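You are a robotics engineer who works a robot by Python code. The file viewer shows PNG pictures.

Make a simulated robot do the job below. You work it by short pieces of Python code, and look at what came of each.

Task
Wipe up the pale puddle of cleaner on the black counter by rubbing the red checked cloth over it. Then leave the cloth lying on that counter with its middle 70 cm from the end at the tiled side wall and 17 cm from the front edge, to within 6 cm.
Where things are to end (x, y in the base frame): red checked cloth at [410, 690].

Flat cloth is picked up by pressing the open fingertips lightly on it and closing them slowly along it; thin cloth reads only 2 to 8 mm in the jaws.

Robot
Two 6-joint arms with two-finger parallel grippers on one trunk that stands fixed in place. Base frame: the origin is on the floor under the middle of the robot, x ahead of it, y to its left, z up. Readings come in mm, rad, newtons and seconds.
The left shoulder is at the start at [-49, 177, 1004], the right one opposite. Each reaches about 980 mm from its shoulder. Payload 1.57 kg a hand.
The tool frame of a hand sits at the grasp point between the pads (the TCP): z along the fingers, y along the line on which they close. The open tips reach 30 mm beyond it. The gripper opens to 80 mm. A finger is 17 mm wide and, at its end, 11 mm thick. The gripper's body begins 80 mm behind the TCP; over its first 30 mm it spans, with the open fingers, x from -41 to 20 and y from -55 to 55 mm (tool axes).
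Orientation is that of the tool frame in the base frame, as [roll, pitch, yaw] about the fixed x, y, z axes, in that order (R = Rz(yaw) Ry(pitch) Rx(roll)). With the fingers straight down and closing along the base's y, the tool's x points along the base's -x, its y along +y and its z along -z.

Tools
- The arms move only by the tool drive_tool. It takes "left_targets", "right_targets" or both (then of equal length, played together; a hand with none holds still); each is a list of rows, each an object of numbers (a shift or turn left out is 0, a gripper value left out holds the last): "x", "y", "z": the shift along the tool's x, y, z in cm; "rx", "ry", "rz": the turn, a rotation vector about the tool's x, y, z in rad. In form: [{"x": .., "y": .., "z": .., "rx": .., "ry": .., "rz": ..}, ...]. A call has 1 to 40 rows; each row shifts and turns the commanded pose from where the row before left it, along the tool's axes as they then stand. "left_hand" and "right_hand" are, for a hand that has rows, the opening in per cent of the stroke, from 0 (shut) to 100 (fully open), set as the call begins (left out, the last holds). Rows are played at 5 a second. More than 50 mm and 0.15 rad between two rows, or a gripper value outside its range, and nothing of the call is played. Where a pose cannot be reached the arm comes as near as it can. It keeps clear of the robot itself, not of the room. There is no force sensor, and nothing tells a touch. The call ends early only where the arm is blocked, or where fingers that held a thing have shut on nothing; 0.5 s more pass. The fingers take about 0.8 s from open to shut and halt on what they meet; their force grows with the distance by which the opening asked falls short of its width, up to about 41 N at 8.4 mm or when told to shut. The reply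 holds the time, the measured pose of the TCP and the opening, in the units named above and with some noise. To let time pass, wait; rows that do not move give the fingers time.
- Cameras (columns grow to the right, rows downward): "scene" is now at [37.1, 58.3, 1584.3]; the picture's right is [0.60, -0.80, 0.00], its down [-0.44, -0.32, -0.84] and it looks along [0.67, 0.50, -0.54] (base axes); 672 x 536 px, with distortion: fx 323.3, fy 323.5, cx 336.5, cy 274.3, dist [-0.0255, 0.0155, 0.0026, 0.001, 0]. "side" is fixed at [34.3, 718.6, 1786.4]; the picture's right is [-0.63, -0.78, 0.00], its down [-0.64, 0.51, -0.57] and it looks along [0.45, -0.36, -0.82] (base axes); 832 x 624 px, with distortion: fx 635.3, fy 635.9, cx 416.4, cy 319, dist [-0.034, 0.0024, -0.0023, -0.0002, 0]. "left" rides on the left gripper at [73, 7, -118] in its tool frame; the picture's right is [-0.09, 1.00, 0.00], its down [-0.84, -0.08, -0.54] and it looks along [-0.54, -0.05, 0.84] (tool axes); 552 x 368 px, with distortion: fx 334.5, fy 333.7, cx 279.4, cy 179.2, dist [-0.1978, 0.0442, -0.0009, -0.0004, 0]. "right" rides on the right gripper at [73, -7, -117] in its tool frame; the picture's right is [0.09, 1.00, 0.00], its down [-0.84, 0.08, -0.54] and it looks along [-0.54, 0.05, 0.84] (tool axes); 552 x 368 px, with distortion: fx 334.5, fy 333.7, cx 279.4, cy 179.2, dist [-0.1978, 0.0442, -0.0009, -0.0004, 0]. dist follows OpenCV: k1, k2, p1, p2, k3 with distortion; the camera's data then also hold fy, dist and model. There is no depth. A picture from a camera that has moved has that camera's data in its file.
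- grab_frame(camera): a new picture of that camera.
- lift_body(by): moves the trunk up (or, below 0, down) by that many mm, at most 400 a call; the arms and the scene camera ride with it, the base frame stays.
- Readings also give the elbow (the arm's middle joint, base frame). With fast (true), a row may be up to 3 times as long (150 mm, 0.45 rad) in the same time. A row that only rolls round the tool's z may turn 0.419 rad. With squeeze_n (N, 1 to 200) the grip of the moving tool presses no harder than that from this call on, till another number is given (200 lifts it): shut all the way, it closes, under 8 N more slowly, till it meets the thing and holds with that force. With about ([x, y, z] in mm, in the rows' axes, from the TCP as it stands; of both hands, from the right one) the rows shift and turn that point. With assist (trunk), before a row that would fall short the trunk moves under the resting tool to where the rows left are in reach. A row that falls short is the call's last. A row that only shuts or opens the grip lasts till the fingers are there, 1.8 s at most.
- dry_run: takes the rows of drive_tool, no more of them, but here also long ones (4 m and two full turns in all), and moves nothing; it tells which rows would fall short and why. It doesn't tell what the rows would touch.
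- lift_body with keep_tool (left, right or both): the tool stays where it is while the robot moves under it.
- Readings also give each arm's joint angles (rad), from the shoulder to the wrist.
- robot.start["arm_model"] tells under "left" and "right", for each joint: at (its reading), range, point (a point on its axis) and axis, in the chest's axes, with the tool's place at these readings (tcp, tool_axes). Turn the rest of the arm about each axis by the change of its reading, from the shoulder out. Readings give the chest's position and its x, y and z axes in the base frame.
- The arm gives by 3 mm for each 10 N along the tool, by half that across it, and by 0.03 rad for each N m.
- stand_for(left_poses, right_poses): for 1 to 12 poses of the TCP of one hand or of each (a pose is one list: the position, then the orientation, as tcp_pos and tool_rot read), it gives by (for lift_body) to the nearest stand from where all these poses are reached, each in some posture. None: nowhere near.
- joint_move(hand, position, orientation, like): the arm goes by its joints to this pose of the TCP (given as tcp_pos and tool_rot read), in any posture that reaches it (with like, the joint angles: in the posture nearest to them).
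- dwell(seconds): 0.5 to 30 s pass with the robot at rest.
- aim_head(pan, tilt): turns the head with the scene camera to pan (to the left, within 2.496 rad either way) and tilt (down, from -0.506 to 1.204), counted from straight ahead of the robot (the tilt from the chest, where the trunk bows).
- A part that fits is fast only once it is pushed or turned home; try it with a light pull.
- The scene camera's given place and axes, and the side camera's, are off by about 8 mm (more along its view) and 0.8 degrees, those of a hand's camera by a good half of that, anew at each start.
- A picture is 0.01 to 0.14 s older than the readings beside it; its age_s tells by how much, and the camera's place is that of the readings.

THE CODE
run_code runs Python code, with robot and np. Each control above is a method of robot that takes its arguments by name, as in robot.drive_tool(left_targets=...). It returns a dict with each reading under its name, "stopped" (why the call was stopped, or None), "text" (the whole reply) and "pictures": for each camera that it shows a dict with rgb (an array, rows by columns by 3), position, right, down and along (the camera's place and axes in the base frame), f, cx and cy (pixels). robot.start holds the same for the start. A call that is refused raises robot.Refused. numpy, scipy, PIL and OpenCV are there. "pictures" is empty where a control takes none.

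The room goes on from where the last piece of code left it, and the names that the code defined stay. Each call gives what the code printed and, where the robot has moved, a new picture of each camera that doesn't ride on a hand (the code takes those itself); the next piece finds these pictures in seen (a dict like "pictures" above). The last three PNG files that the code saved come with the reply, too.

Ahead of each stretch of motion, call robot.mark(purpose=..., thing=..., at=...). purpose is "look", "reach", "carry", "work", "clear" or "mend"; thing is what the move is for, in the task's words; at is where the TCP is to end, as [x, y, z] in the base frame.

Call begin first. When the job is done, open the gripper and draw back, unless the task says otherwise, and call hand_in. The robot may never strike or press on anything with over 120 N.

Request:
begin()

```text
The code runs in /workdir/runs/start0.
clock: 0.0
left_tcp_pos: [328.5, 442.3, 1174.3]
left_tool_rot: [3.141, 0.001, -3.141]
left_opening: 79.9
left_joint angles: [0.686, 0.045, 0.0, 1.272, 0.084, 1.47, -0.689]
left_elbow: [6.0, 184.5, 1344.2]
right_tcp_pos: [412.6, 32.5, 1182.5]
right_tool_rot: [-3.141, 0.0, -3.141]
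right_opening: 80.2
right_joint angles: [-0.473, 0.178, 0.0, 1.196, -0.061, 1.454, 0.476]
right_elbow: [51.2, -150.0, 1331.0]
trunk travel left (down, up): [-286.0, 42.0]
chest position: [-79.0, -0.6, 1008.8]
chest axes: [[0.9913, 0.0004, -0.1313], [-0.0004, 1.0, 0.0], [0.1313, 0.0001, 0.9913]]
head pan, tilt: [0.637, 0.574]
at 0 s; pictures: scene, side
```

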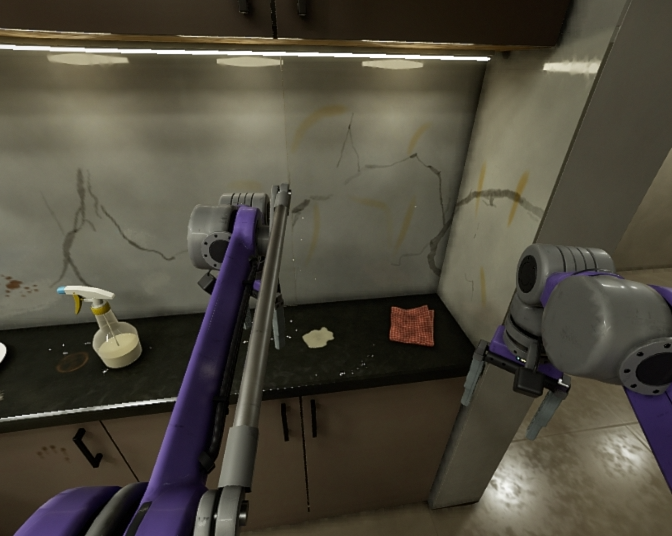

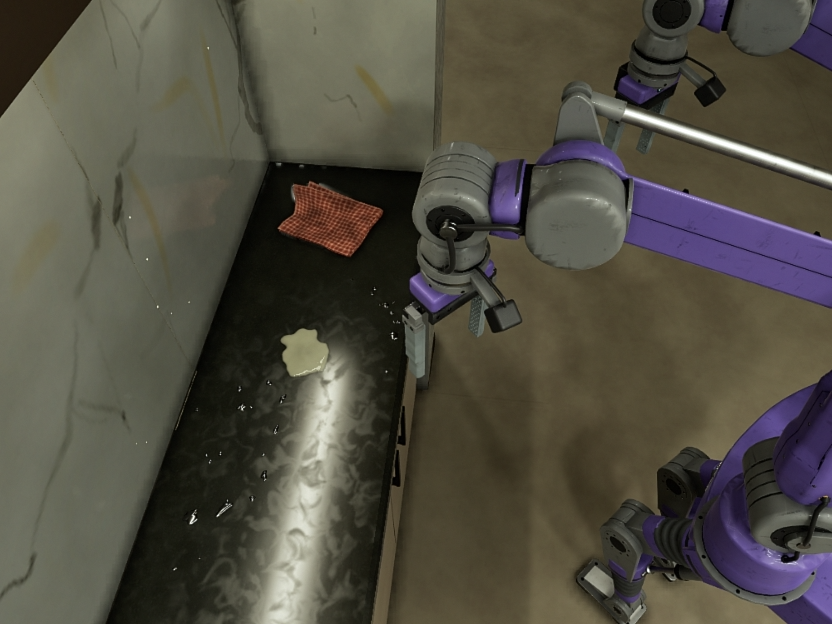

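```python
import cv2, json
from PIL import Image
print(robot.start.keys())
print({k:v for k,v in robot.start.items() if k not in('pictures','text')})
P=dict(robot.start['pictures'])
for c in ['left','right']:
    r=robot.grab_frame(camera=c)
    P[c]=r['pictures'][c]
for c,p in P.items():
    print(c,{k:v for k,v in p.items() if k!='rgb'})
def save(p,name,s=2,box=None):
    im=Image.fromarray(p['rgb'])
    if box: im=im.crop(box)
    im=im.resize((int(im.width*s),int(im.height*s)),Image.LANCZOS); im.save(name)
save(P['scene'],'a.png',4,(250,250,500,420))
save(P['side'],'b.png',4,(220,140,460,420))
save(P['left'],'c.png',2)
```

```text
dict_keys(['stopped', 'text', 'clock', 'left_tcp_pos', 'left_tool_rot', 'left_opening', 'left_joint angles', 'left_elbow', 'right_tcp_pos', 'right_tool_rot', 'right_opening', 'right_joint angles', 'right_elbow', 'trunk travel left (down, up)', 'chest position', 'chest axes', 'head pan, tilt', 'pictures', 'arm_model'])
{'stopped': None, 'clock': 0.0, 'left_tcp_pos': [328.5, 442.3, 1174.3], 'left_tool_rot': [3.141, 0.001, -3.141], 'left_opening': 79.9, 'left_joint angles': [0.686, 0.045, 0.0, 1.272, 0.084, 1.47, -0.689], 'left_elbow': [6.0, 184.5, 1344.2], 'right_tcp_pos': [412.6, 32.5, 1182.5], 'right_tool_rot': [-3.141, 0.0, -3.141], 'right_opening': 80.2, 'right_joint angles': [-0.473, 0.178, 0.0, 1.196, -0.061, 1.454, 0.476], 'right_elbow': [51.2, -150.0, 1331.0], 'trunk travel left (down, up)': [-286.0, 42.0], 'chest position': [-79.0, -0.6, 1008.8], 'chest axes': [[0.9913, 0.0004, -0.1313], [-0.0004, 1.0, 0.0], [0.1313, 0.0001, 0.9913]], 'head pan, tilt': [0.637, 0.574], 'arm_model': {'left': {'at': [0.68609, 0.04468, 0.0, 1.27235, 0.0836, 1.46904, -0.68993], 'range': [[-2.25147, 2.25147], [-0.90757, 1.46608], [0.0, 0.0], [0.48869, 2.9147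], [-2.86234, 2.86234], [-2.00713, 2.00713], [-3.00197, 3.00197]], 'point': [[30.0, 176.6, -161.9], [30.0, 176.6, 0.0], [33.6, 179.5, 102.9], [41.9, 186.3, 342.9], [276.2, 378.1, 436.0], [353.5, 441.5, 436.0], [362.1, 441.5, 371.6]], 'axis': [[0.0, 0.0, 1.0], [0.0, 0.0, 0.0], [0.0, 0.0, 0.0], [0.0, 0.0, 0.0], [-0.7737, -0.6335, 0.0], [-0.6313, 0.771, -0.0836], [-0.1313, 0.0, 0.9914]], 'slides': [False, False, False, False, False, False, False], 'tcp': [382.4, 441.5, 217.9], 'tool_axes': [[-0.9913, -0.0004, -0.1313], [-0.0004, 1.0, 0.0], [0.1313, 0.0, -0.9914]]}, 'right': {'at': [-0.47368, 0.17785, 0.0, 1.19503, -0.06056, 1.45334, 0.47682], 'range': [[-2.25147, 2.25147], [-0.90757, 1.46608], [0.0, 0.0], [0.48869, 2.9147], [-2.86234, 2.86234], [-2.00713, 2.00713], [-3.00197, 3.00197]], 'point': [[30.0, -176.6, -161.9], [30.0, -176.6, 0.0], [46.2, -168.3, 101.3], [84.0, -148.9, 337.8], [346.3, -14.5, 454.1], [435.3, 31.2, 454.1], [443.8, 31.1, 389.6]], 'axis': [[0.0, 0.0, -1.0], [0.0, 0.0, 0.0], [0.0, 0.0, 0.0], [0.0, 0.0, 0.0], [0.8899, 0.4561, 0.0], [-0.4553, 0.8883, -0.0606], [0.1318, -0.0001, -0.9913]], 'slides': [False, False, False, False, False, False, False], 'tcp': [464.3, 31.1, 236.0], 'tool_axes': [[-0.9913, -0.0003, -0.1318], [-0.0003, 1.0, -0.0001], [0.1318, -0.0001, -0.9913]]}}}
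scene {'position': array([  37.1,   58.3, 1584.3]), 'right': array([ 0.5957, -0.8032,  0.    ]), 'down': array([-0.4366, -0.3239, -0.8393]), 'along': array([ 0.6741,  0.5   , -0.5436]), 'f': 323.3, 'cx': 336.5, 'cy': 274.3, 'fy': 323.5, 'dist': array([-0.0255,  0.0155,  0.0026,  0.001 ,  0.    ]), 'model': 'radial', 'age_s': 0.025}
right {'position': array([ 339.2,   25.7, 1299.1]), 'right': array([-9.430e-02,  9.956e-01, -2.000e-04]), 'down': array([0.8363, 0.0794, 0.5426]), 'along': array([ 0.5402,  0.0511, -0.84  ]), 'f': 334.5, 'cx': 279.4, 'cy': 179.2, 'fy': 333.7, 'dist': array([-0.1978,  0.0442, -0.0009, -0.0004,  0.    ]), 'model': 'radial', 'age_s': 0.023}
left {'position': array([ 256. ,  449.2, 1290.4]), 'right': array([9.150e-02, 9.958e-01, 8.000e-04]), 'down': array([ 0.8369, -0.0773,  0.5418]), 'along': array([ 0.5396, -0.0489, -0.8404]), 'f': 334.5, 'cx': 279.4, 'cy': 179.2, 'fy': 333.7, 'dist': array([-0.1978,  0.0442, -0.0009, -0.0004,  0.    ]), 'model': 'radial', 'age_s': 0.015}
side {'position': array([  34.3,  718.6, 1786.4]), 'right': array([-0.6271, -0.7789,  0.    ]), 'down': array([-0.6375,  0.5132, -0.5746]), 'along': array([ 0.4476, -0.3604, -0.8184]), 'f': 635.3, 'cx': 416.4, 'cy': 319.0, 'fy': 635.9, 'dist': array([-0.034 ,  0.0024, -0.0023, -0.0002,  0.    ]), 'model': 'radial', 'age_s': 0.09}
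at 0 s; pictures: a.png, b.png, c.png
```

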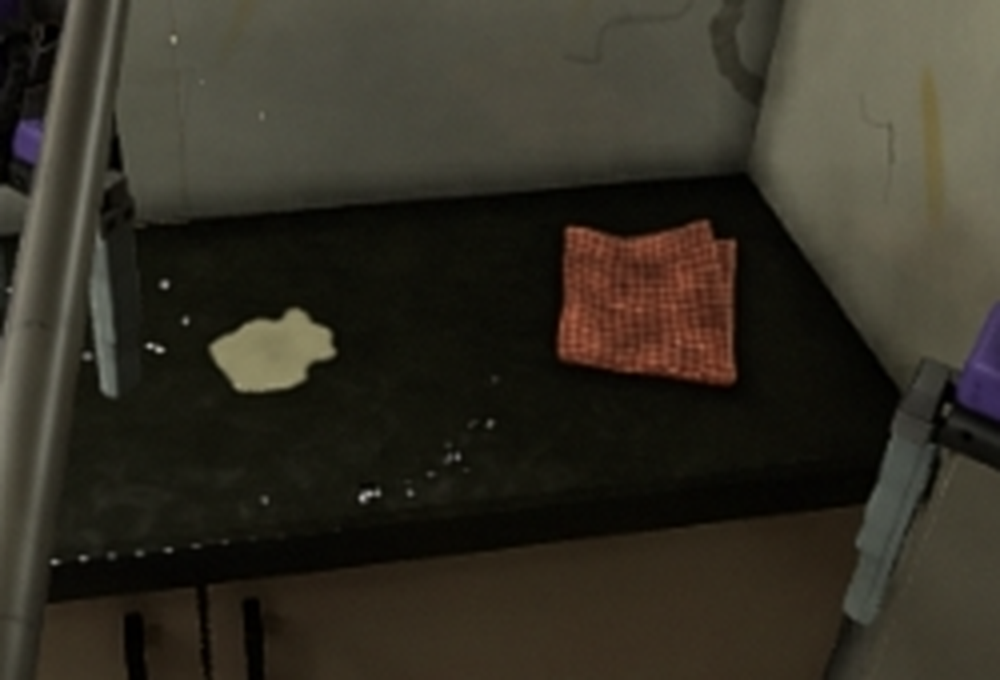

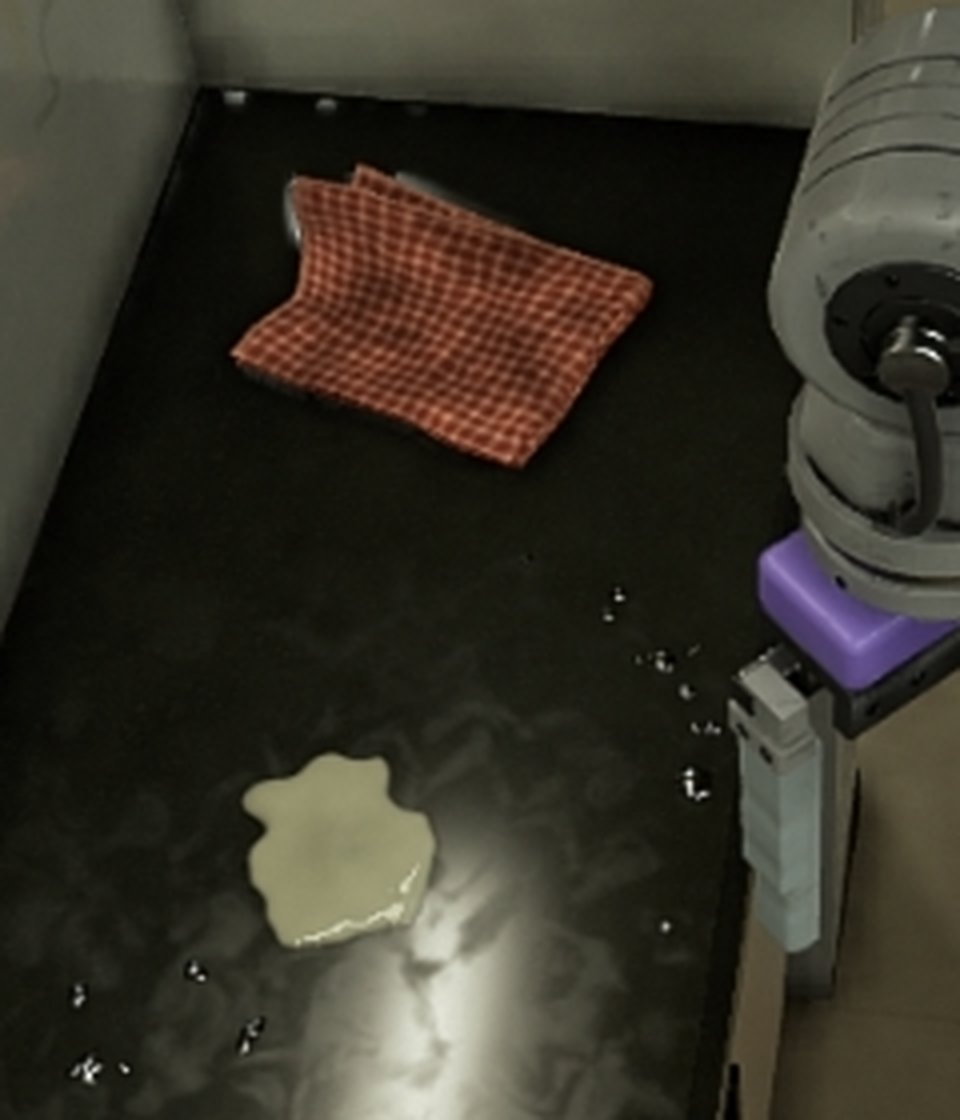

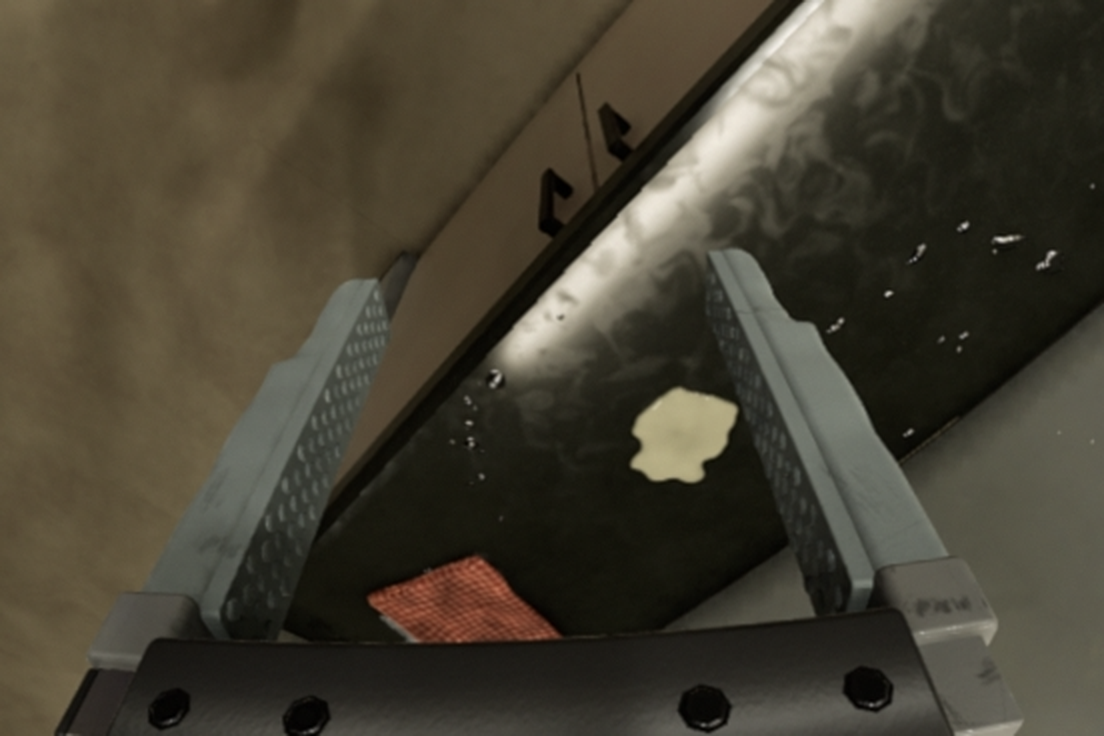

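```python
def ray(p,u,v):
    K=np.array([[p['f'],0,p['cx']],[0,p['fy'],p['cy']],[0,0,1]])
    x,y=cv2.undistortPointsIter(np.array([[[u,v]]],float),K,np.array(p['dist']),None,None,(cv2.TERM_CRITERIA_COUNT|cv2.TERM_CRITERIA_EPS,50,1e-9))[0,0]
    d=p['right']*x+p['down']*y+p['along']
    return np.array(p['position'],float),d/np.linalg.norm(d)
def onz(p,u,v,z):
    o,d=ray(p,u,v); return o+d*(z-o[2])/d[2]
def tri(obs):
    A=np.zeros((3,3));b=np.zeros(3);rs=[]
    for p,u,v in obs:
        o,d=ray(p,u,v);M=np.eye(3)-np.outer(d,d);A+=M;b+=M@o;rs.append((o,M))
    X=np.linalg.solve(A,b)
    return X.round(1),[round(float(np.linalg.norm(M@(X-o))),1) for o,M in rs]
def proj(p,X):
    X=np.atleast_2d(np.array(X,float))-p['position']
    C=np.stack([X@p['right'],X@p['down'],X@p['along']],1)
    K=np.array([[p['f'],0,p['cx']],[0,p['fy'],p['cy']],[0,0,1]])
    return cv2.projectPoints(C,np.zeros(3),np.zeros(3),K,np.array(p['dist']))[0][:,0]
sc=lambda u,v:(P['scene'],250+u/4-.375,250+v/4-.375)
sd=lambda u,v:(P['side'],220+u/4-.375,140+v/4-.375)
lf=lambda u,v:(P['left'],u/2-.25,v/2-.25)
print('cloth FL',tri([sc(559,357),sd(522,466),lf(478,556)]))
print('cloth FR',tri([sc(735,384),sd(653,285),lf(367,598)]))
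print('cloth BL',tri([sc(567,227),sd(233,354)]))
print('cloth BR',tri([sc(708,221),sd(294,180)]))
print('cloth BR2',tri([sc(736,241),sd(358,165)]))
print('corner',tri([sc(748,174),sd(199,89)]))
print('pud tip',tri([sc(209,348),sd(288,947),lf(738,406)]))
print('pud lobe',tri([sc(296,308),sd(244,800),lf(701,481)]))
print('pud c',tri([sc(275,352),sd(340,852),lf(683,435)]))
for a,b in [(sc(275,352),sd(340,852)),(sc(275,352),lf(683,435)),(lf(683,435),sd(340,852))]: print(tri([a,b]))
save(P['right'],'c.png',2)
save(P['scene'],'a.png',2)
save(P['side'],'b.png',2)
```

```text
cloth FL (array([685.1, 343.3, 918.1]), [5.0, 4.8, 1.7])
cloth FR (array([738. , 230.1, 917.4]), [5.9, 5.1, 1.4])
cloth BL (array([821.8, 410.9, 919.9]), [5.8, 5.8])
cloth BR (array([909.2, 323.6, 912.2]), [6.2, 6.2])
cloth BR2 (array([896.9, 293.9, 913.3]), [6.4, 6.4])
corner (array([999.9, 324. , 908.1]), [6.7, 6.7])
pud tip (array([545.5, 555.5, 913.4]), [7.2, 3.8, 6.2])
pud lobe (array([616.8, 531.4, 913. ]), [5.9, 3.7, 6.1])
pud c (array([570.8, 515.2, 912.1]), [5.6, 3.5, 4.5])
(array([570.5, 517.6, 910.7]), [4.0, 4.0])
(array([558.6, 508.8, 924.9]), [3.3, 3.3])
(array([582.2, 513.7, 900.7]), [0.8, 0.8])
at 0 s; pictures: c.png, a.png, b.png
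```

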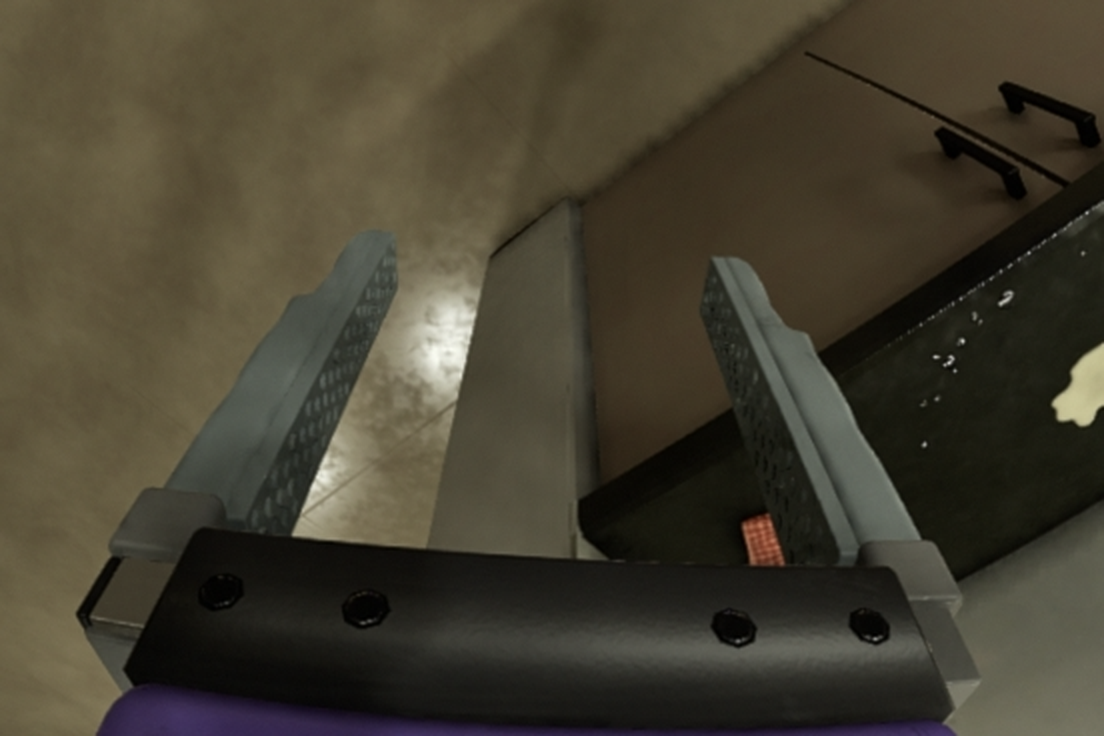

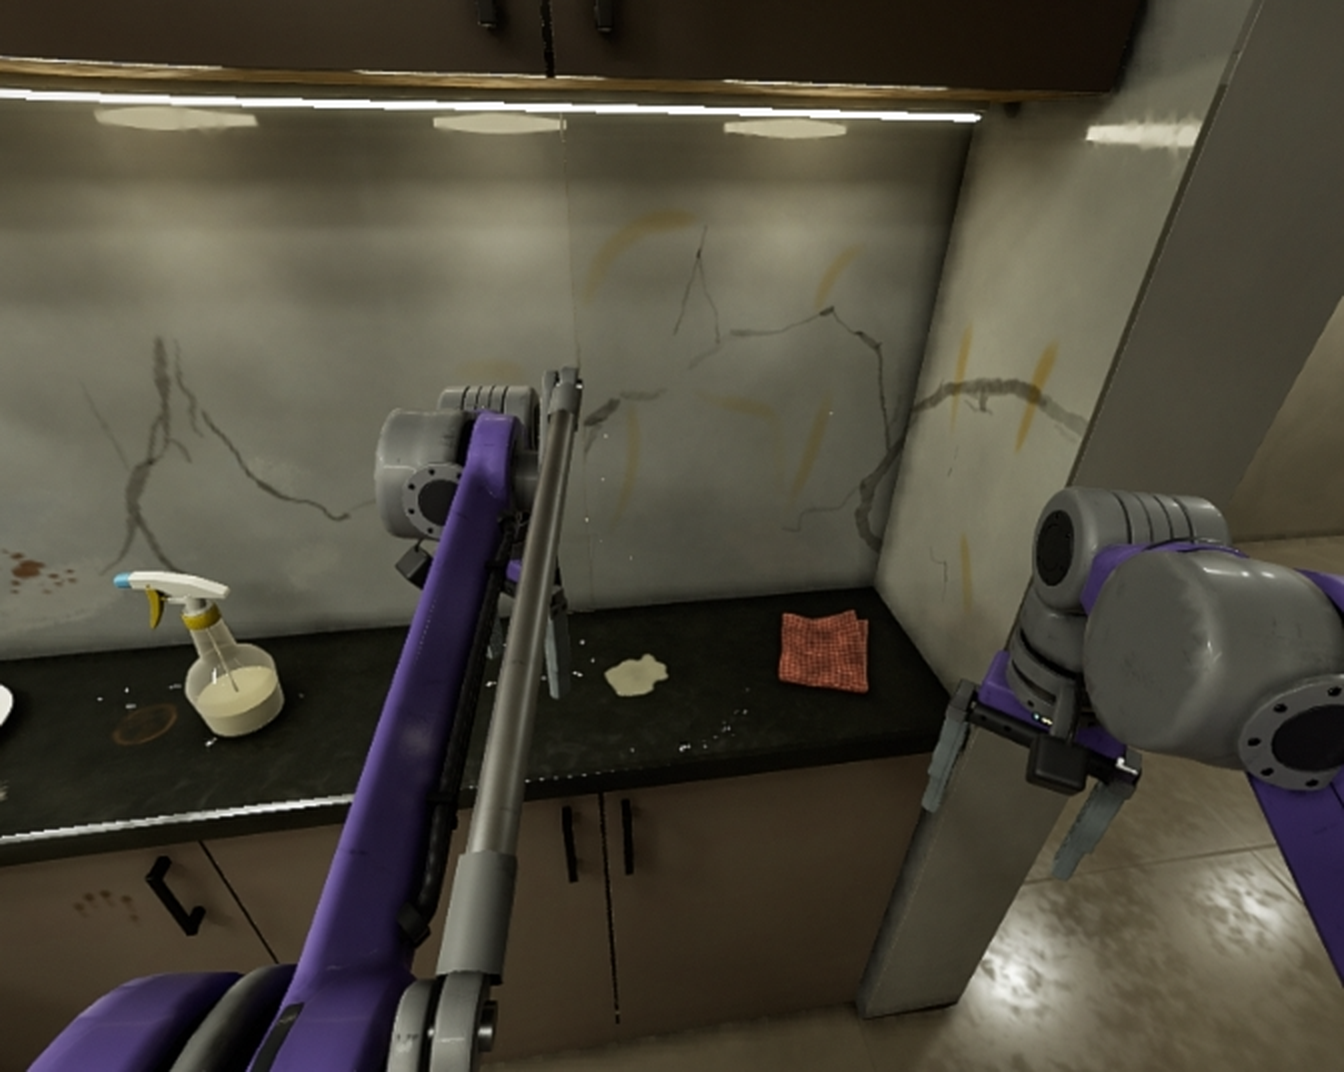

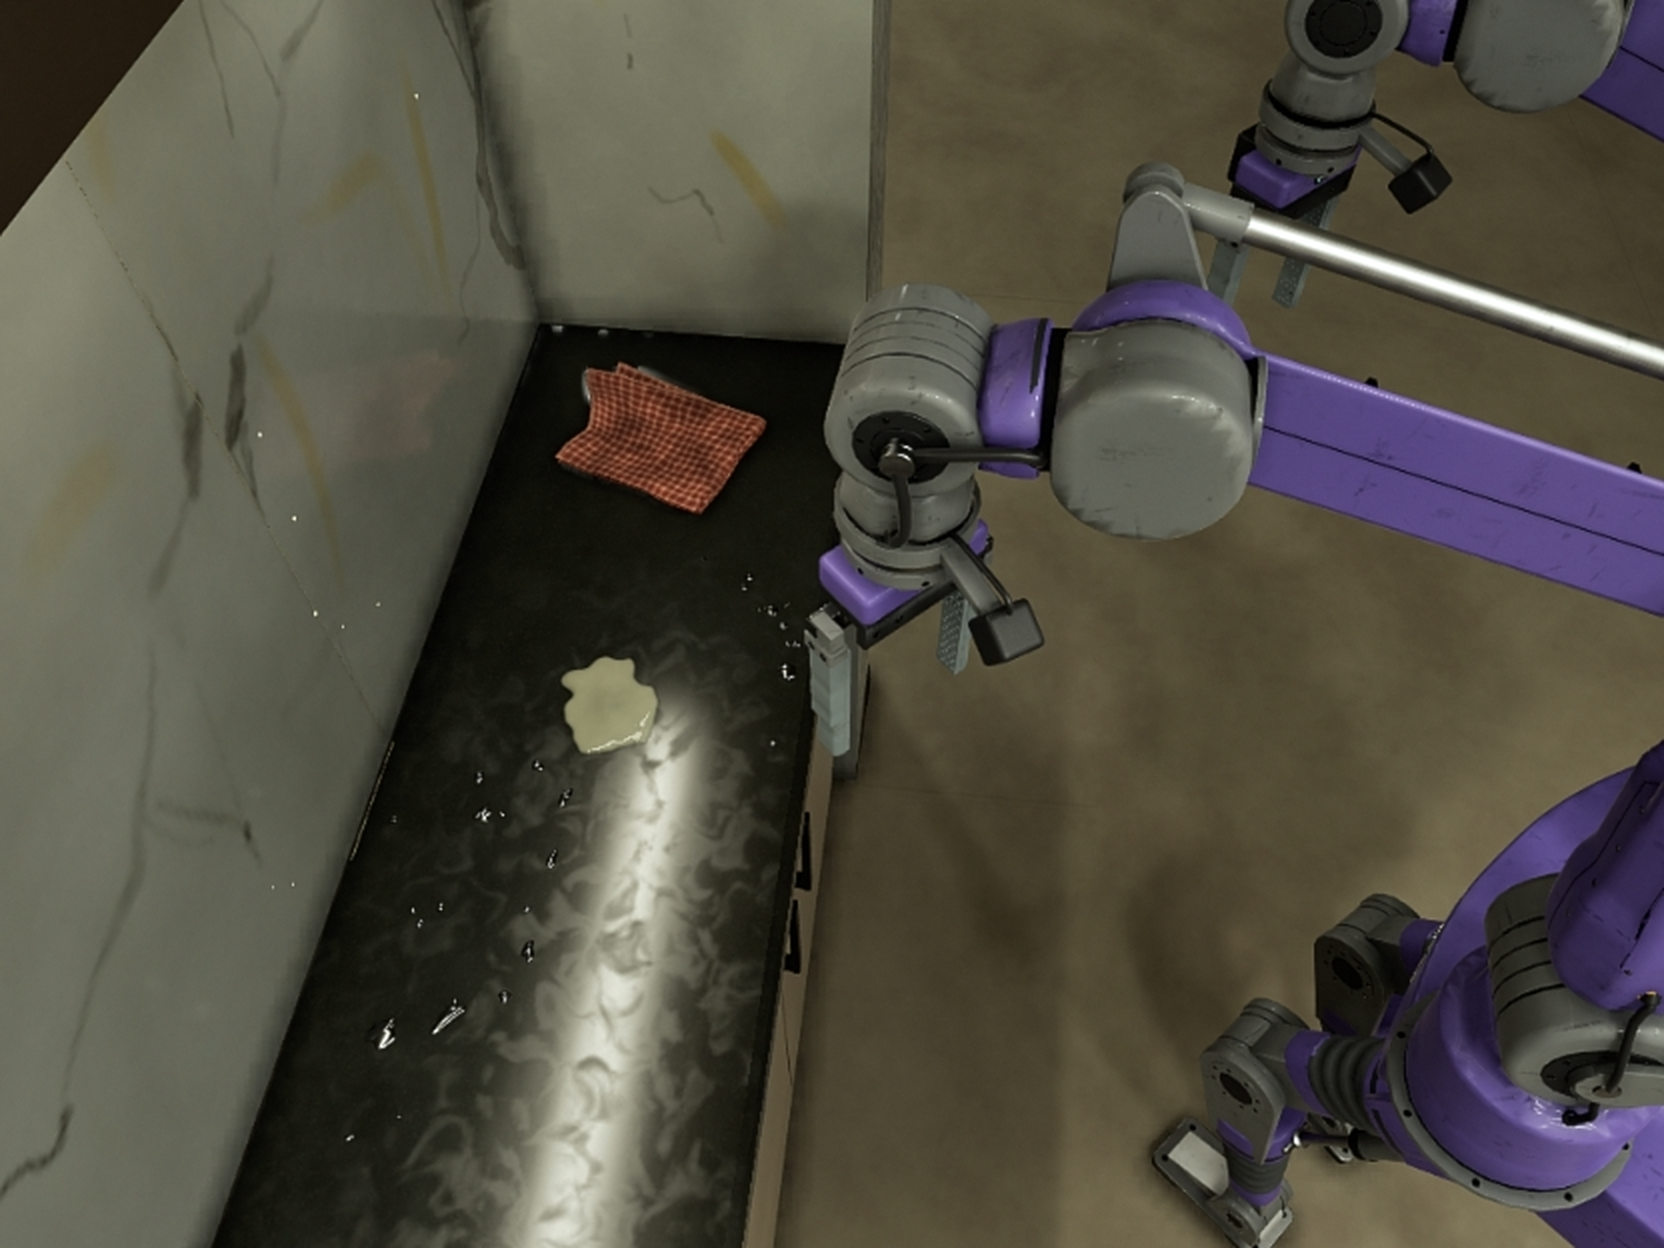

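```python
def top(p,z,x0=200,x1=1100,y0=0,y1=1000,s=1.0,grid=100):
    xs=np.arange(x1,x0,-1/s); ys=np.arange(y1,y0,-1/s)
    XX,YY=np.meshgrid(xs,ys,indexing='ij')
    X=np.stack([XX,YY,np.full_like(XX,z)],-1)-p['position']
    a=X@p['right'];b=X@p['down'];c=X@p['along']
    x=a/c;y=b/c;r2=x*x+y*y;k1,k2,p1,p2,k3=p['dist']
    f=1+k1*r2+k2*r2*r2
    u=(x*f+2*p1*x*y+p2*(r2+2*x*x))*p['f']+p['cx'];v=(y*f+p1*(r2+2*y*y)+2*p2*x*y)*p['fy']+p['cy']
    u[(c<=0)|(r2>2.2)]=-10
    im=cv2.remap(p['rgb'],u.astype('f4'),v.astype('f4'),cv2.INTER_CUBIC).copy()
    if grid:
        for gx in range(int(np.ceil(x0/grid)*grid),int(x1),grid):
            for gy in range(int(np.ceil(y0/grid)*grid),int(y1),grid):
                q=(int((y1-gy)*s),int((x1-gx)*s)); cv2.drawMarker(im,q,(0,255,255),cv2.MARKER_CROSS,6,1)
                cv2.putText(im,f'{gx},{gy}',(q[0]+3,q[1]-3),0,0.3,(0,255,255),1)
    return im
Image.fromarray(np.hstack([top(P['scene'],910),top(P['side'],910)])).save('a.png')
Image.fromarray(np.hstack([top(P['left'],910),top(P['right'],910)])).save('b.png')
for n,pts in [('side',[(541,324),(215,1247),(840,346),(806,720),(733,1245)]),('scene',[(874,587),(0,660),(950,700),(0,838),(350,800),(590,775)])]:
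    for u,v in pts: print(n,u,v,onz(P[n],u/2,v/2,910).round())
print('bottle',onz(P['scene'],243/2,710/2,910))
```

```text
side 541 324 [1006.  320.  910.]
side 215 1247 [390. 939. 910.]
side 840 346 [788. 102. 910.]
side 806 720 [464. 400. 910.]
side 733 1245 [186. 678. 910.]
scene 874 587 [985. 321. 910.]
scene 0 660 [  10. 1324.  910.]
scene 950 700 [791. 130. 910.]
scene 0 838 [-70. 938. 910.]
scene 350 800 [195. 661. 910.]
scene 590 775 [395. 453. 910.]
bottle [184.44121199 915.61870874 910.        ]
at 0 s; pictures: a.png, b.png
```

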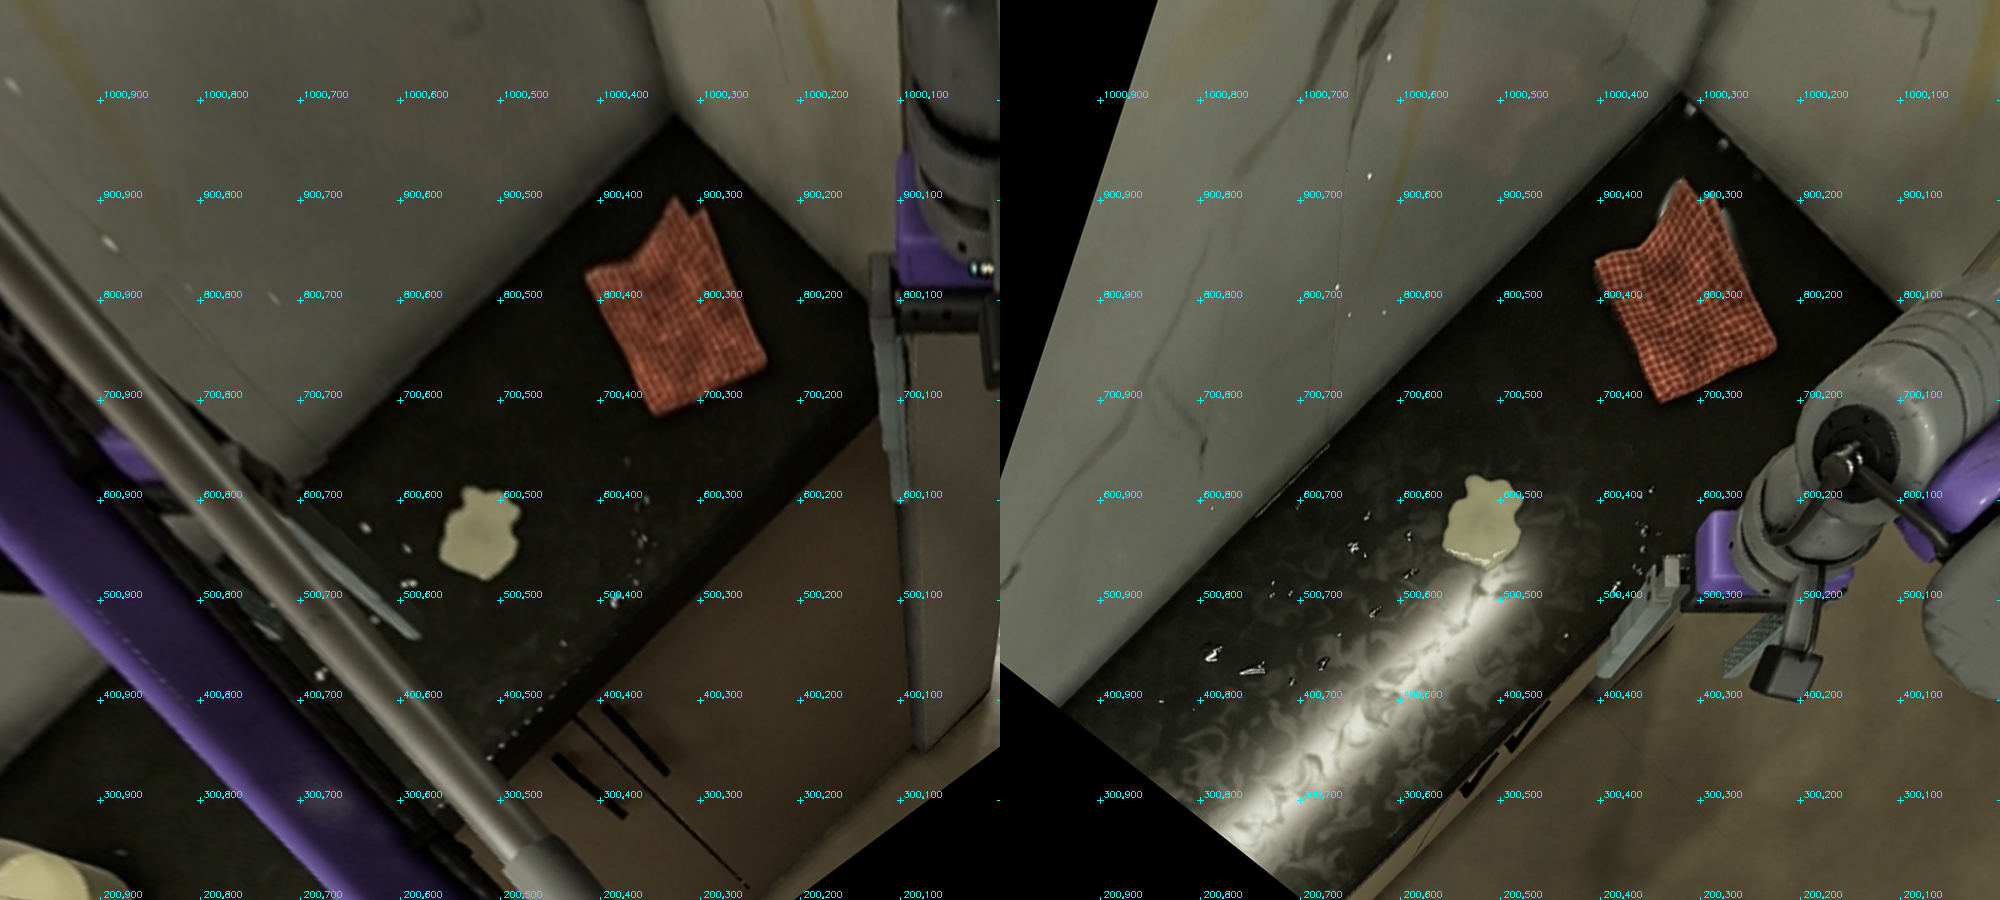

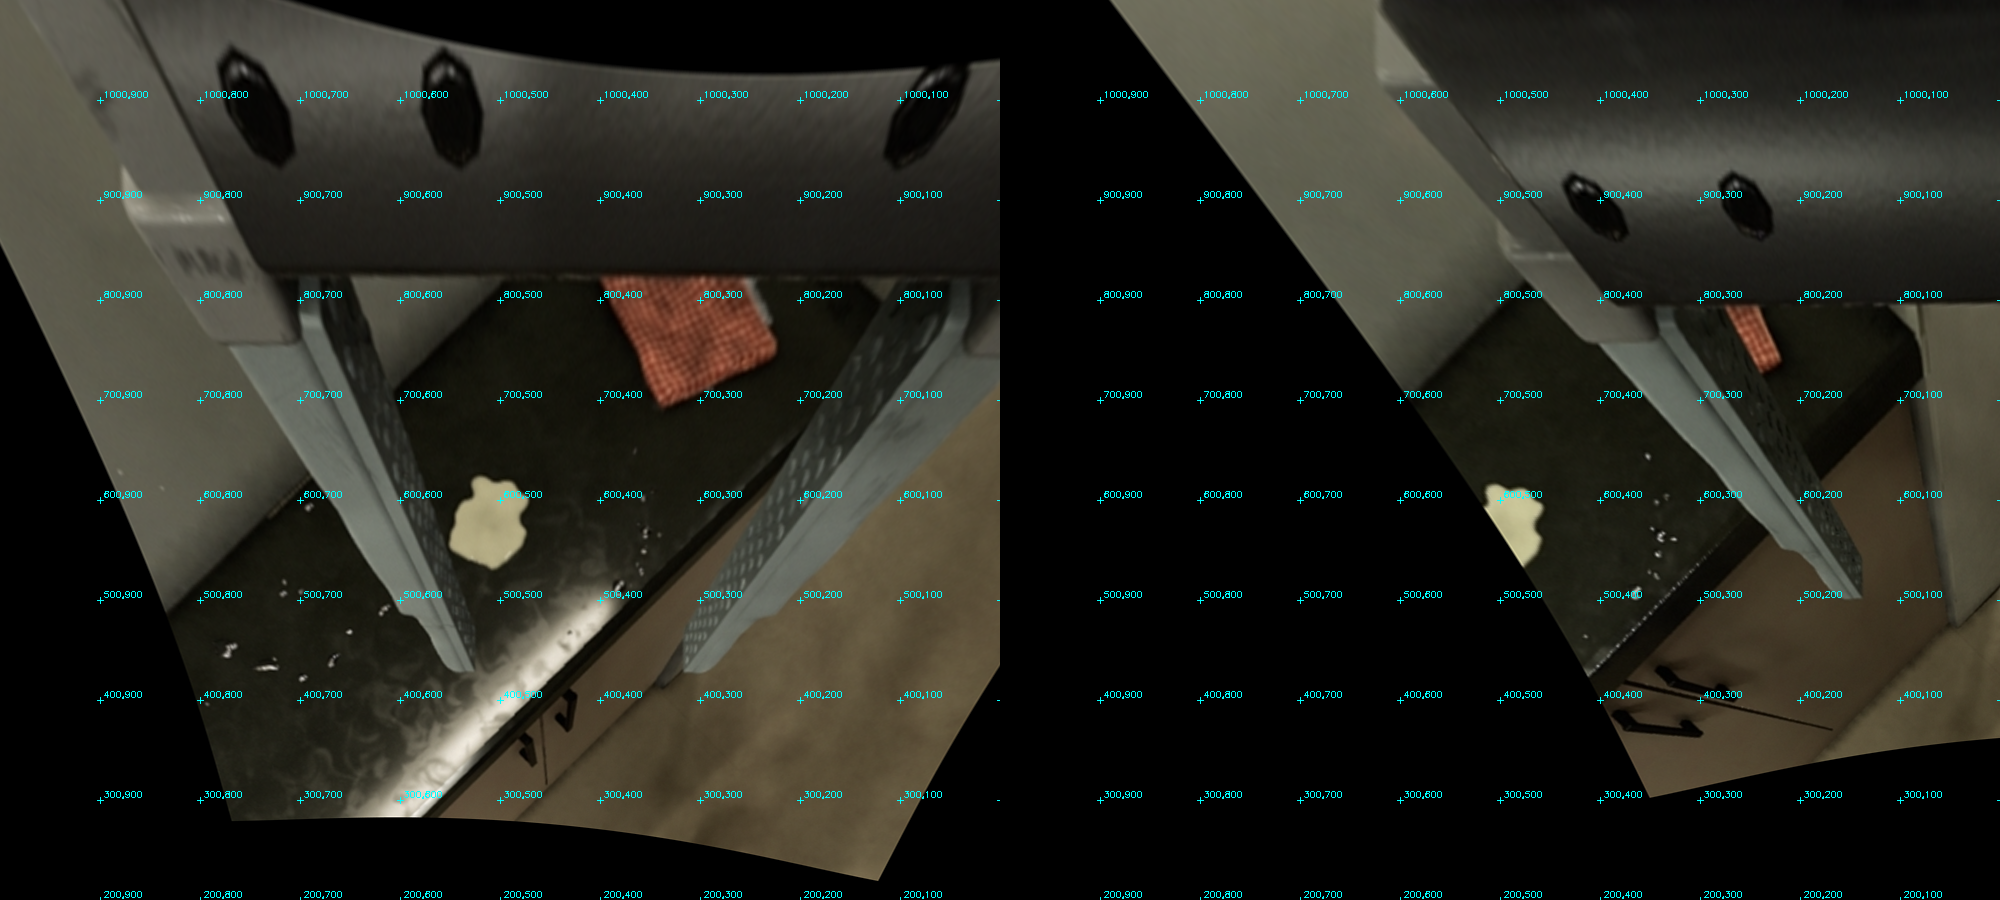

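```python
from scipy.spatial.transform import Rotation as Rot, Slerp
from scipy.interpolate import CubicSpline, PchipInterpolator
def RR(yaw,tilt=0):
    # fingers down, tool -x along azimuth yaw; tilt>0 leans the fingertips forward
    return Rot.from_euler('z',yaw,degrees=True)*Rot.from_euler('y',-tilt,degrees=True)*Rot.from_matrix(np.diag([-1.,1,-1]))
def rows_of(p,R,poses):
    rows=[]
    for q,S in poses:
        d=R.inv().apply(np.array(q,float)-p)/10; w=(R.inv()*S).as_rotvec()
        rows.append(dict(x=float(d[0]),y=float(d[1]),z=float(d[2]),rx=float(w[0]),ry=float(w[1]),rz=float(w[2])))
        p=np.array(q,float);R=S
    return rows
cp=np.array(robot.start['left_tcp_pos']);cR=Rot.from_euler('xyz',robot.start['left_tool_rot'])
for tilt in [0,10,20]:
    r=robot.dry_run(left_targets=rows_of(cp,cR,[([740,330,1080],RR(25,tilt)),([785,315,1000],RR(25,tilt)),([785,315,935],RR(25,tilt)),([575,515,935],RR(35,tilt)),([410,690,935],RR(45,tilt))]))
    print(tilt,r['text'])
    print(robot.stand_for(left_poses=[[785,315,935,*RR(25,tilt).as_euler('xyz')],[785,315,1020,*RR(25,tilt).as_euler('xyz')],[410,690,935,*RR(45,tilt).as_euler('xyz')]])['text'])
# cabinet bottom edge
for u,v in [(550,78),(1113,92),(0,58)]:
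    o,d=ray(P['scene'],u/2,v/2)
    for n in (610,650,700):
        t=(n*2**.5-o[0]-o[1])/(d[0]+d[1]); print(u,n,(o+t*d).round())
```

```text
0 left hand would fall short: row 1, 2, 3, 4 (row 1: the arm is stretched; short by 161.0 mm and 0.157 rad; another posture of the arm reaches the last pose; with assist the robot looks for a place from which the rows are in reach)
by: None
10 left hand would fall short: row 1, 2, 3, 4 (row 1: the arm is stretched; short by 123.0 mm and 0.122 rad; another posture of the arm reaches the last pose; with assist the robot looks for a place from which the rows are in reach)
by: None
20 left hand would fall short: row 1, 2, 3, 4 (row 1: the arm is stretched; short by 70.0 mm and 0.105 rad; another posture of the arm reaches the last pose; with assist the robot looks for a place from which the rows are in reach)
by: None
550 610 [ 418.  445. 1617.]
550 650 [ 446.  473. 1620.]
550 700 [ 481.  509. 1623.]
1113 610 [ 717.  146. 1613.]
1113 650 [ 767.  152. 1615.]
1113 700 [ 830.  160. 1617.]
0 610 [ 187.  676. 1623.]
0 650 [ 198.  722. 1626.]
0 700 [ 211.  779. 1629.]
at 0 s; pictures: scene, side
```

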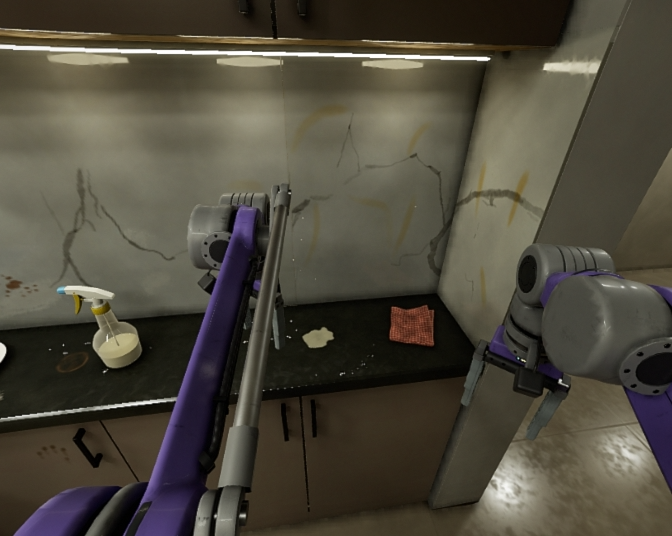

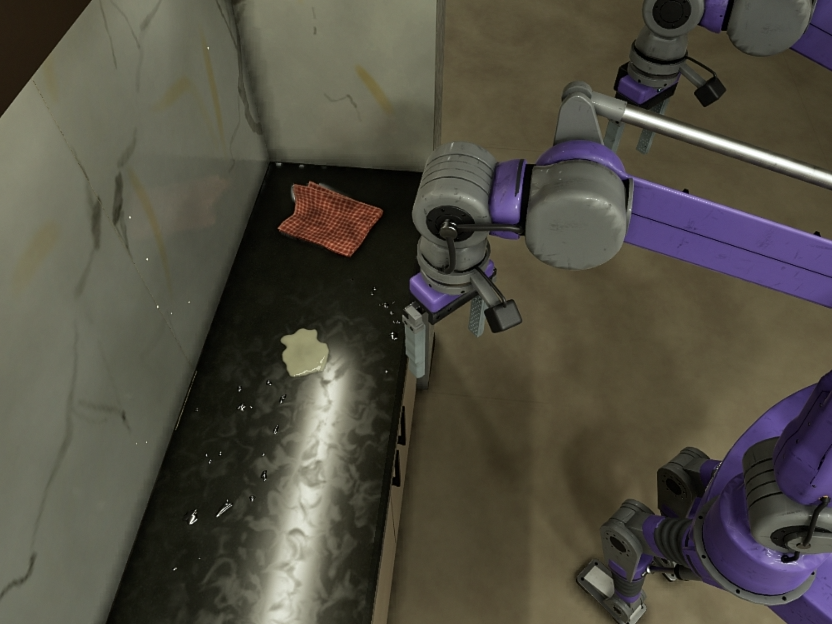

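```python
for pos in ([785,315,935],[760,305,935],[740,297,935],[720,300,935]):
    for tilt in [0,10,15,20,25,30,35,40]:
        r=robot.stand_for(left_poses=[[*pos,*RR(15,tilt).as_euler('xyz')]])
        print(pos,tilt,r['text'])
```

```text
[785, 315, 935] 0 by: None
[785, 315, 935] 10 by: None
[785, 315, 935] 15 by: None
[785, 315, 935] 20 by: None
[785, 315, 935] 25 by: None
[785, 315, 935] 30 by: None
[785, 315, 935] 35 by: None
[785, 315, 935] 40 by: 0.0
[760, 305, 935] 0 by: None
[760, 305, 935] 10 by: None
[760, 305, 935] 15 by: None
[760, 305, 935] 20 by: None
[760, 305, 935] 25 by: None
[760, 305, 935] 30 by: 0.0
[760, 305, 935] 35 by: 0.0
[760, 305, 935] 40 by: 0.0
[740, 297, 935] 0 by: None
[740, 297, 935] 10 by: None
[740, 297, 935] 15 by: None
[740, 297, 935] 20 by: None
[740, 297, 935] 25 by: 0.0
[740, 297, 935] 30 by: 0.0
[740, 297, 935] 35 by: 0.0
[740, 297, 935] 40 by: 0.0
[720, 300, 935] 0 by: None
[720, 300, 935] 10 by: None
[720, 300, 935] 15 by: None
[720, 300, 935] 20 by: 0.0
[720, 300, 935] 25 by: 0.0
[720, 300, 935] 30 by: 0.0
[720, 300, 935] 35 by: 0.0
[720, 300, 935] 40 by: 0.0
at 0 s; pictures: scene, side
```

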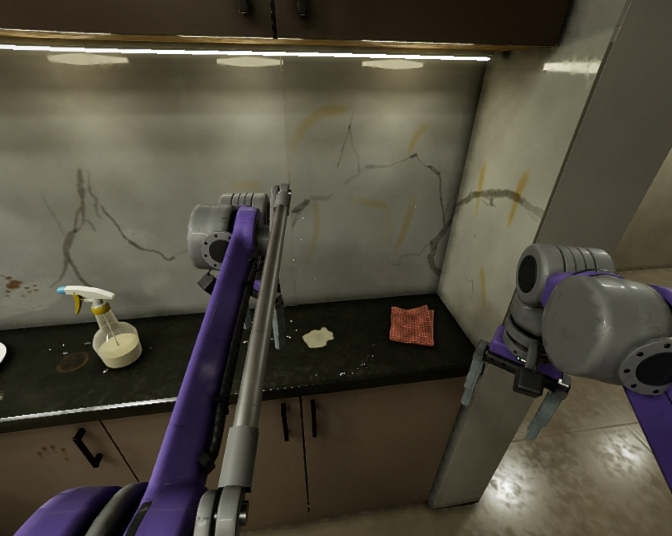

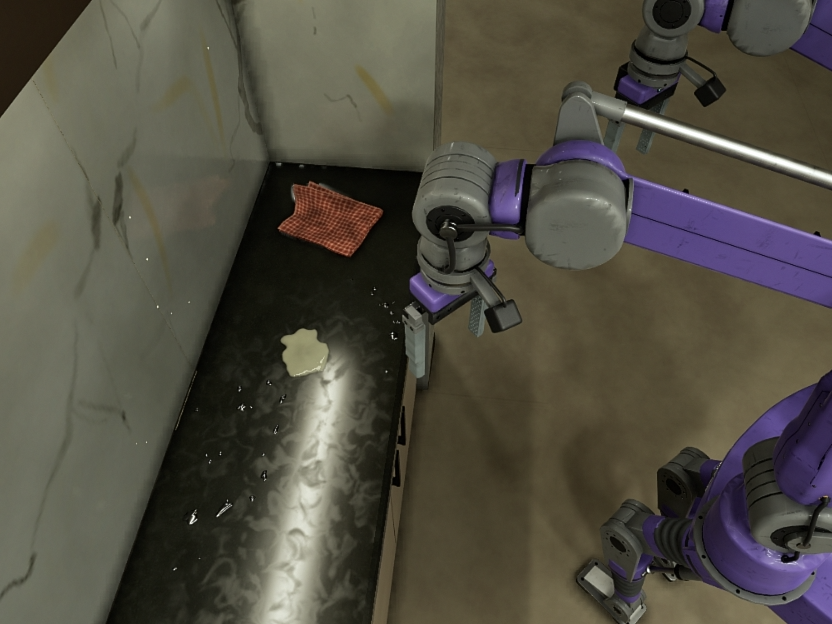

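```python
def path(wps,step=35,ang=0.1,ease=True):
    pts=[cp]+[np.array(w[0],float) for w in wps]; Rs=[cR]+[w[1] for w in wps]
    L=[0]
    for i in range(1,len(pts)):
        L.append(L[-1]+max(np.linalg.norm(pts[i]-pts[i-1])/step,(Rs[i-1].inv()*Rs[i]).magnitude()/ang,1e-3))
    f=PchipInterpolator(L,np.array(pts)); S=Slerp(L,Rot.concatenate(Rs))
    n=int(np.ceil(L[-1]))+(2 if ease else 0)
    v=np.ones(n)
    if ease:
        v=np.minimum(1,np.minimum(np.arange(n)+1,np.arange(n)[::-1]+1)/3)
    t=np.minimum(np.cumsum(v)/v.sum()*L[-1],L[-1])
    return [(f(x),S(x)) for x in t]
def show(r):
    m=np.array(r['left_tcp_pos']);mR=Rot.from_euler('xyz',r['left_tool_rot'])
    print('t',r['clock'],'stopped',r['stopped'],'cmd',cp.round(1),'meas',m,'d',(m-cp).round(1),'drot',(cR.inv()*mR).as_rotvec().round(4),'open',r['left_opening'],'chest',r['chest position'],'q',r['left_joint angles'])
def play(poses,**kw):
    global cp,cR,last
    r=robot.drive_tool(left_targets=rows_of(cp,cR,poses),**kw)
    cp=np.array(poses[-1][0],float);cR=poses[-1][1];last=r;show(r)
    if r['stopped']: print(r['text'])
    return r
G=RR(20,32)
ps=path([([560,335,1095],RR(14,22)),([715,292,1005],G)],step=42)
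d=robot.dry_run(left_targets=rows_of(cp,cR,ps+[([750,304,965],G),([757,306,930],G)]))
print(len(ps),d['text'])
```

```text
13 every row is in reach
at 0 s; pictures: scene, side
```

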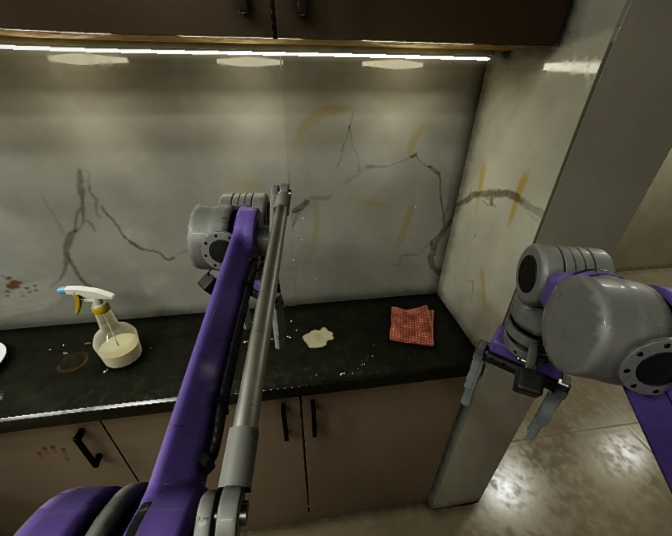

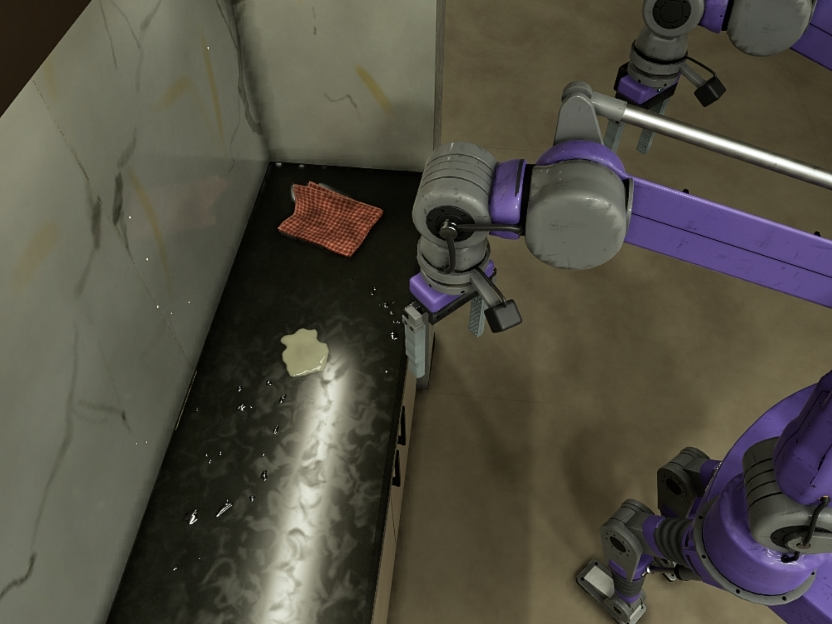

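```python
robot.mark(purpose="reach",thing="red checked cloth",at=[757,306,942])
r=play(ps,left_hand=80)
print(r['text'])
L1=robot.grab_frame(camera='left')['pictures']['left']
save(L1,'c.png',3)
```

```text
t 3.1 stopped None cmd [ 715.  292. 1005.] meas [ 717.   289.8 1005.5] d [ 2.  -2.2  0.5] drot [0.0029 0.0035 0.0021] open 64.0 chest [-79.0, -0.6, 1008.8] q [0.117, 0.67, 0.0, 1.566, -0.138, 0.902, 0.291]
clock: 3.1
left_tcp_pos: [717.0, 289.8, 1005.5]
left_tool_rot: [-3.14, 0.555, -2.795]
left_opening: 64.0
left_joint angles: [0.117, 0.67, 0.0, 1.566, -0.138, 0.902, 0.291]
left_elbow: [195.9, 203.7, 1241.4]
right_tcp_pos: [412.7, 32.5, 1182.5]
right_tool_rot: [-3.141, 0.0, -3.141]
right_opening: 80.2
right_joint angles: [-0.475, 0.178, 0.0, 1.196, -0.061, 1.454, 0.476]
right_elbow: [51.2, -150.0, 1331.0]
left joints allow a turn about the tool's z of: [3.316, -2.618]
trunk travel left (down, up): [-286.0, 42.0]
chest position: [-79.0, -0.6, 1008.8]
chest axes: [[0.9913, 0.0, -0.1313], [0.0, 1.0, 0.0], [0.1313, 0.0, 0.9913]]
head pan, tilt: [0.637, 0.574]
at 3 s; pictures: scene, side, c.png
```

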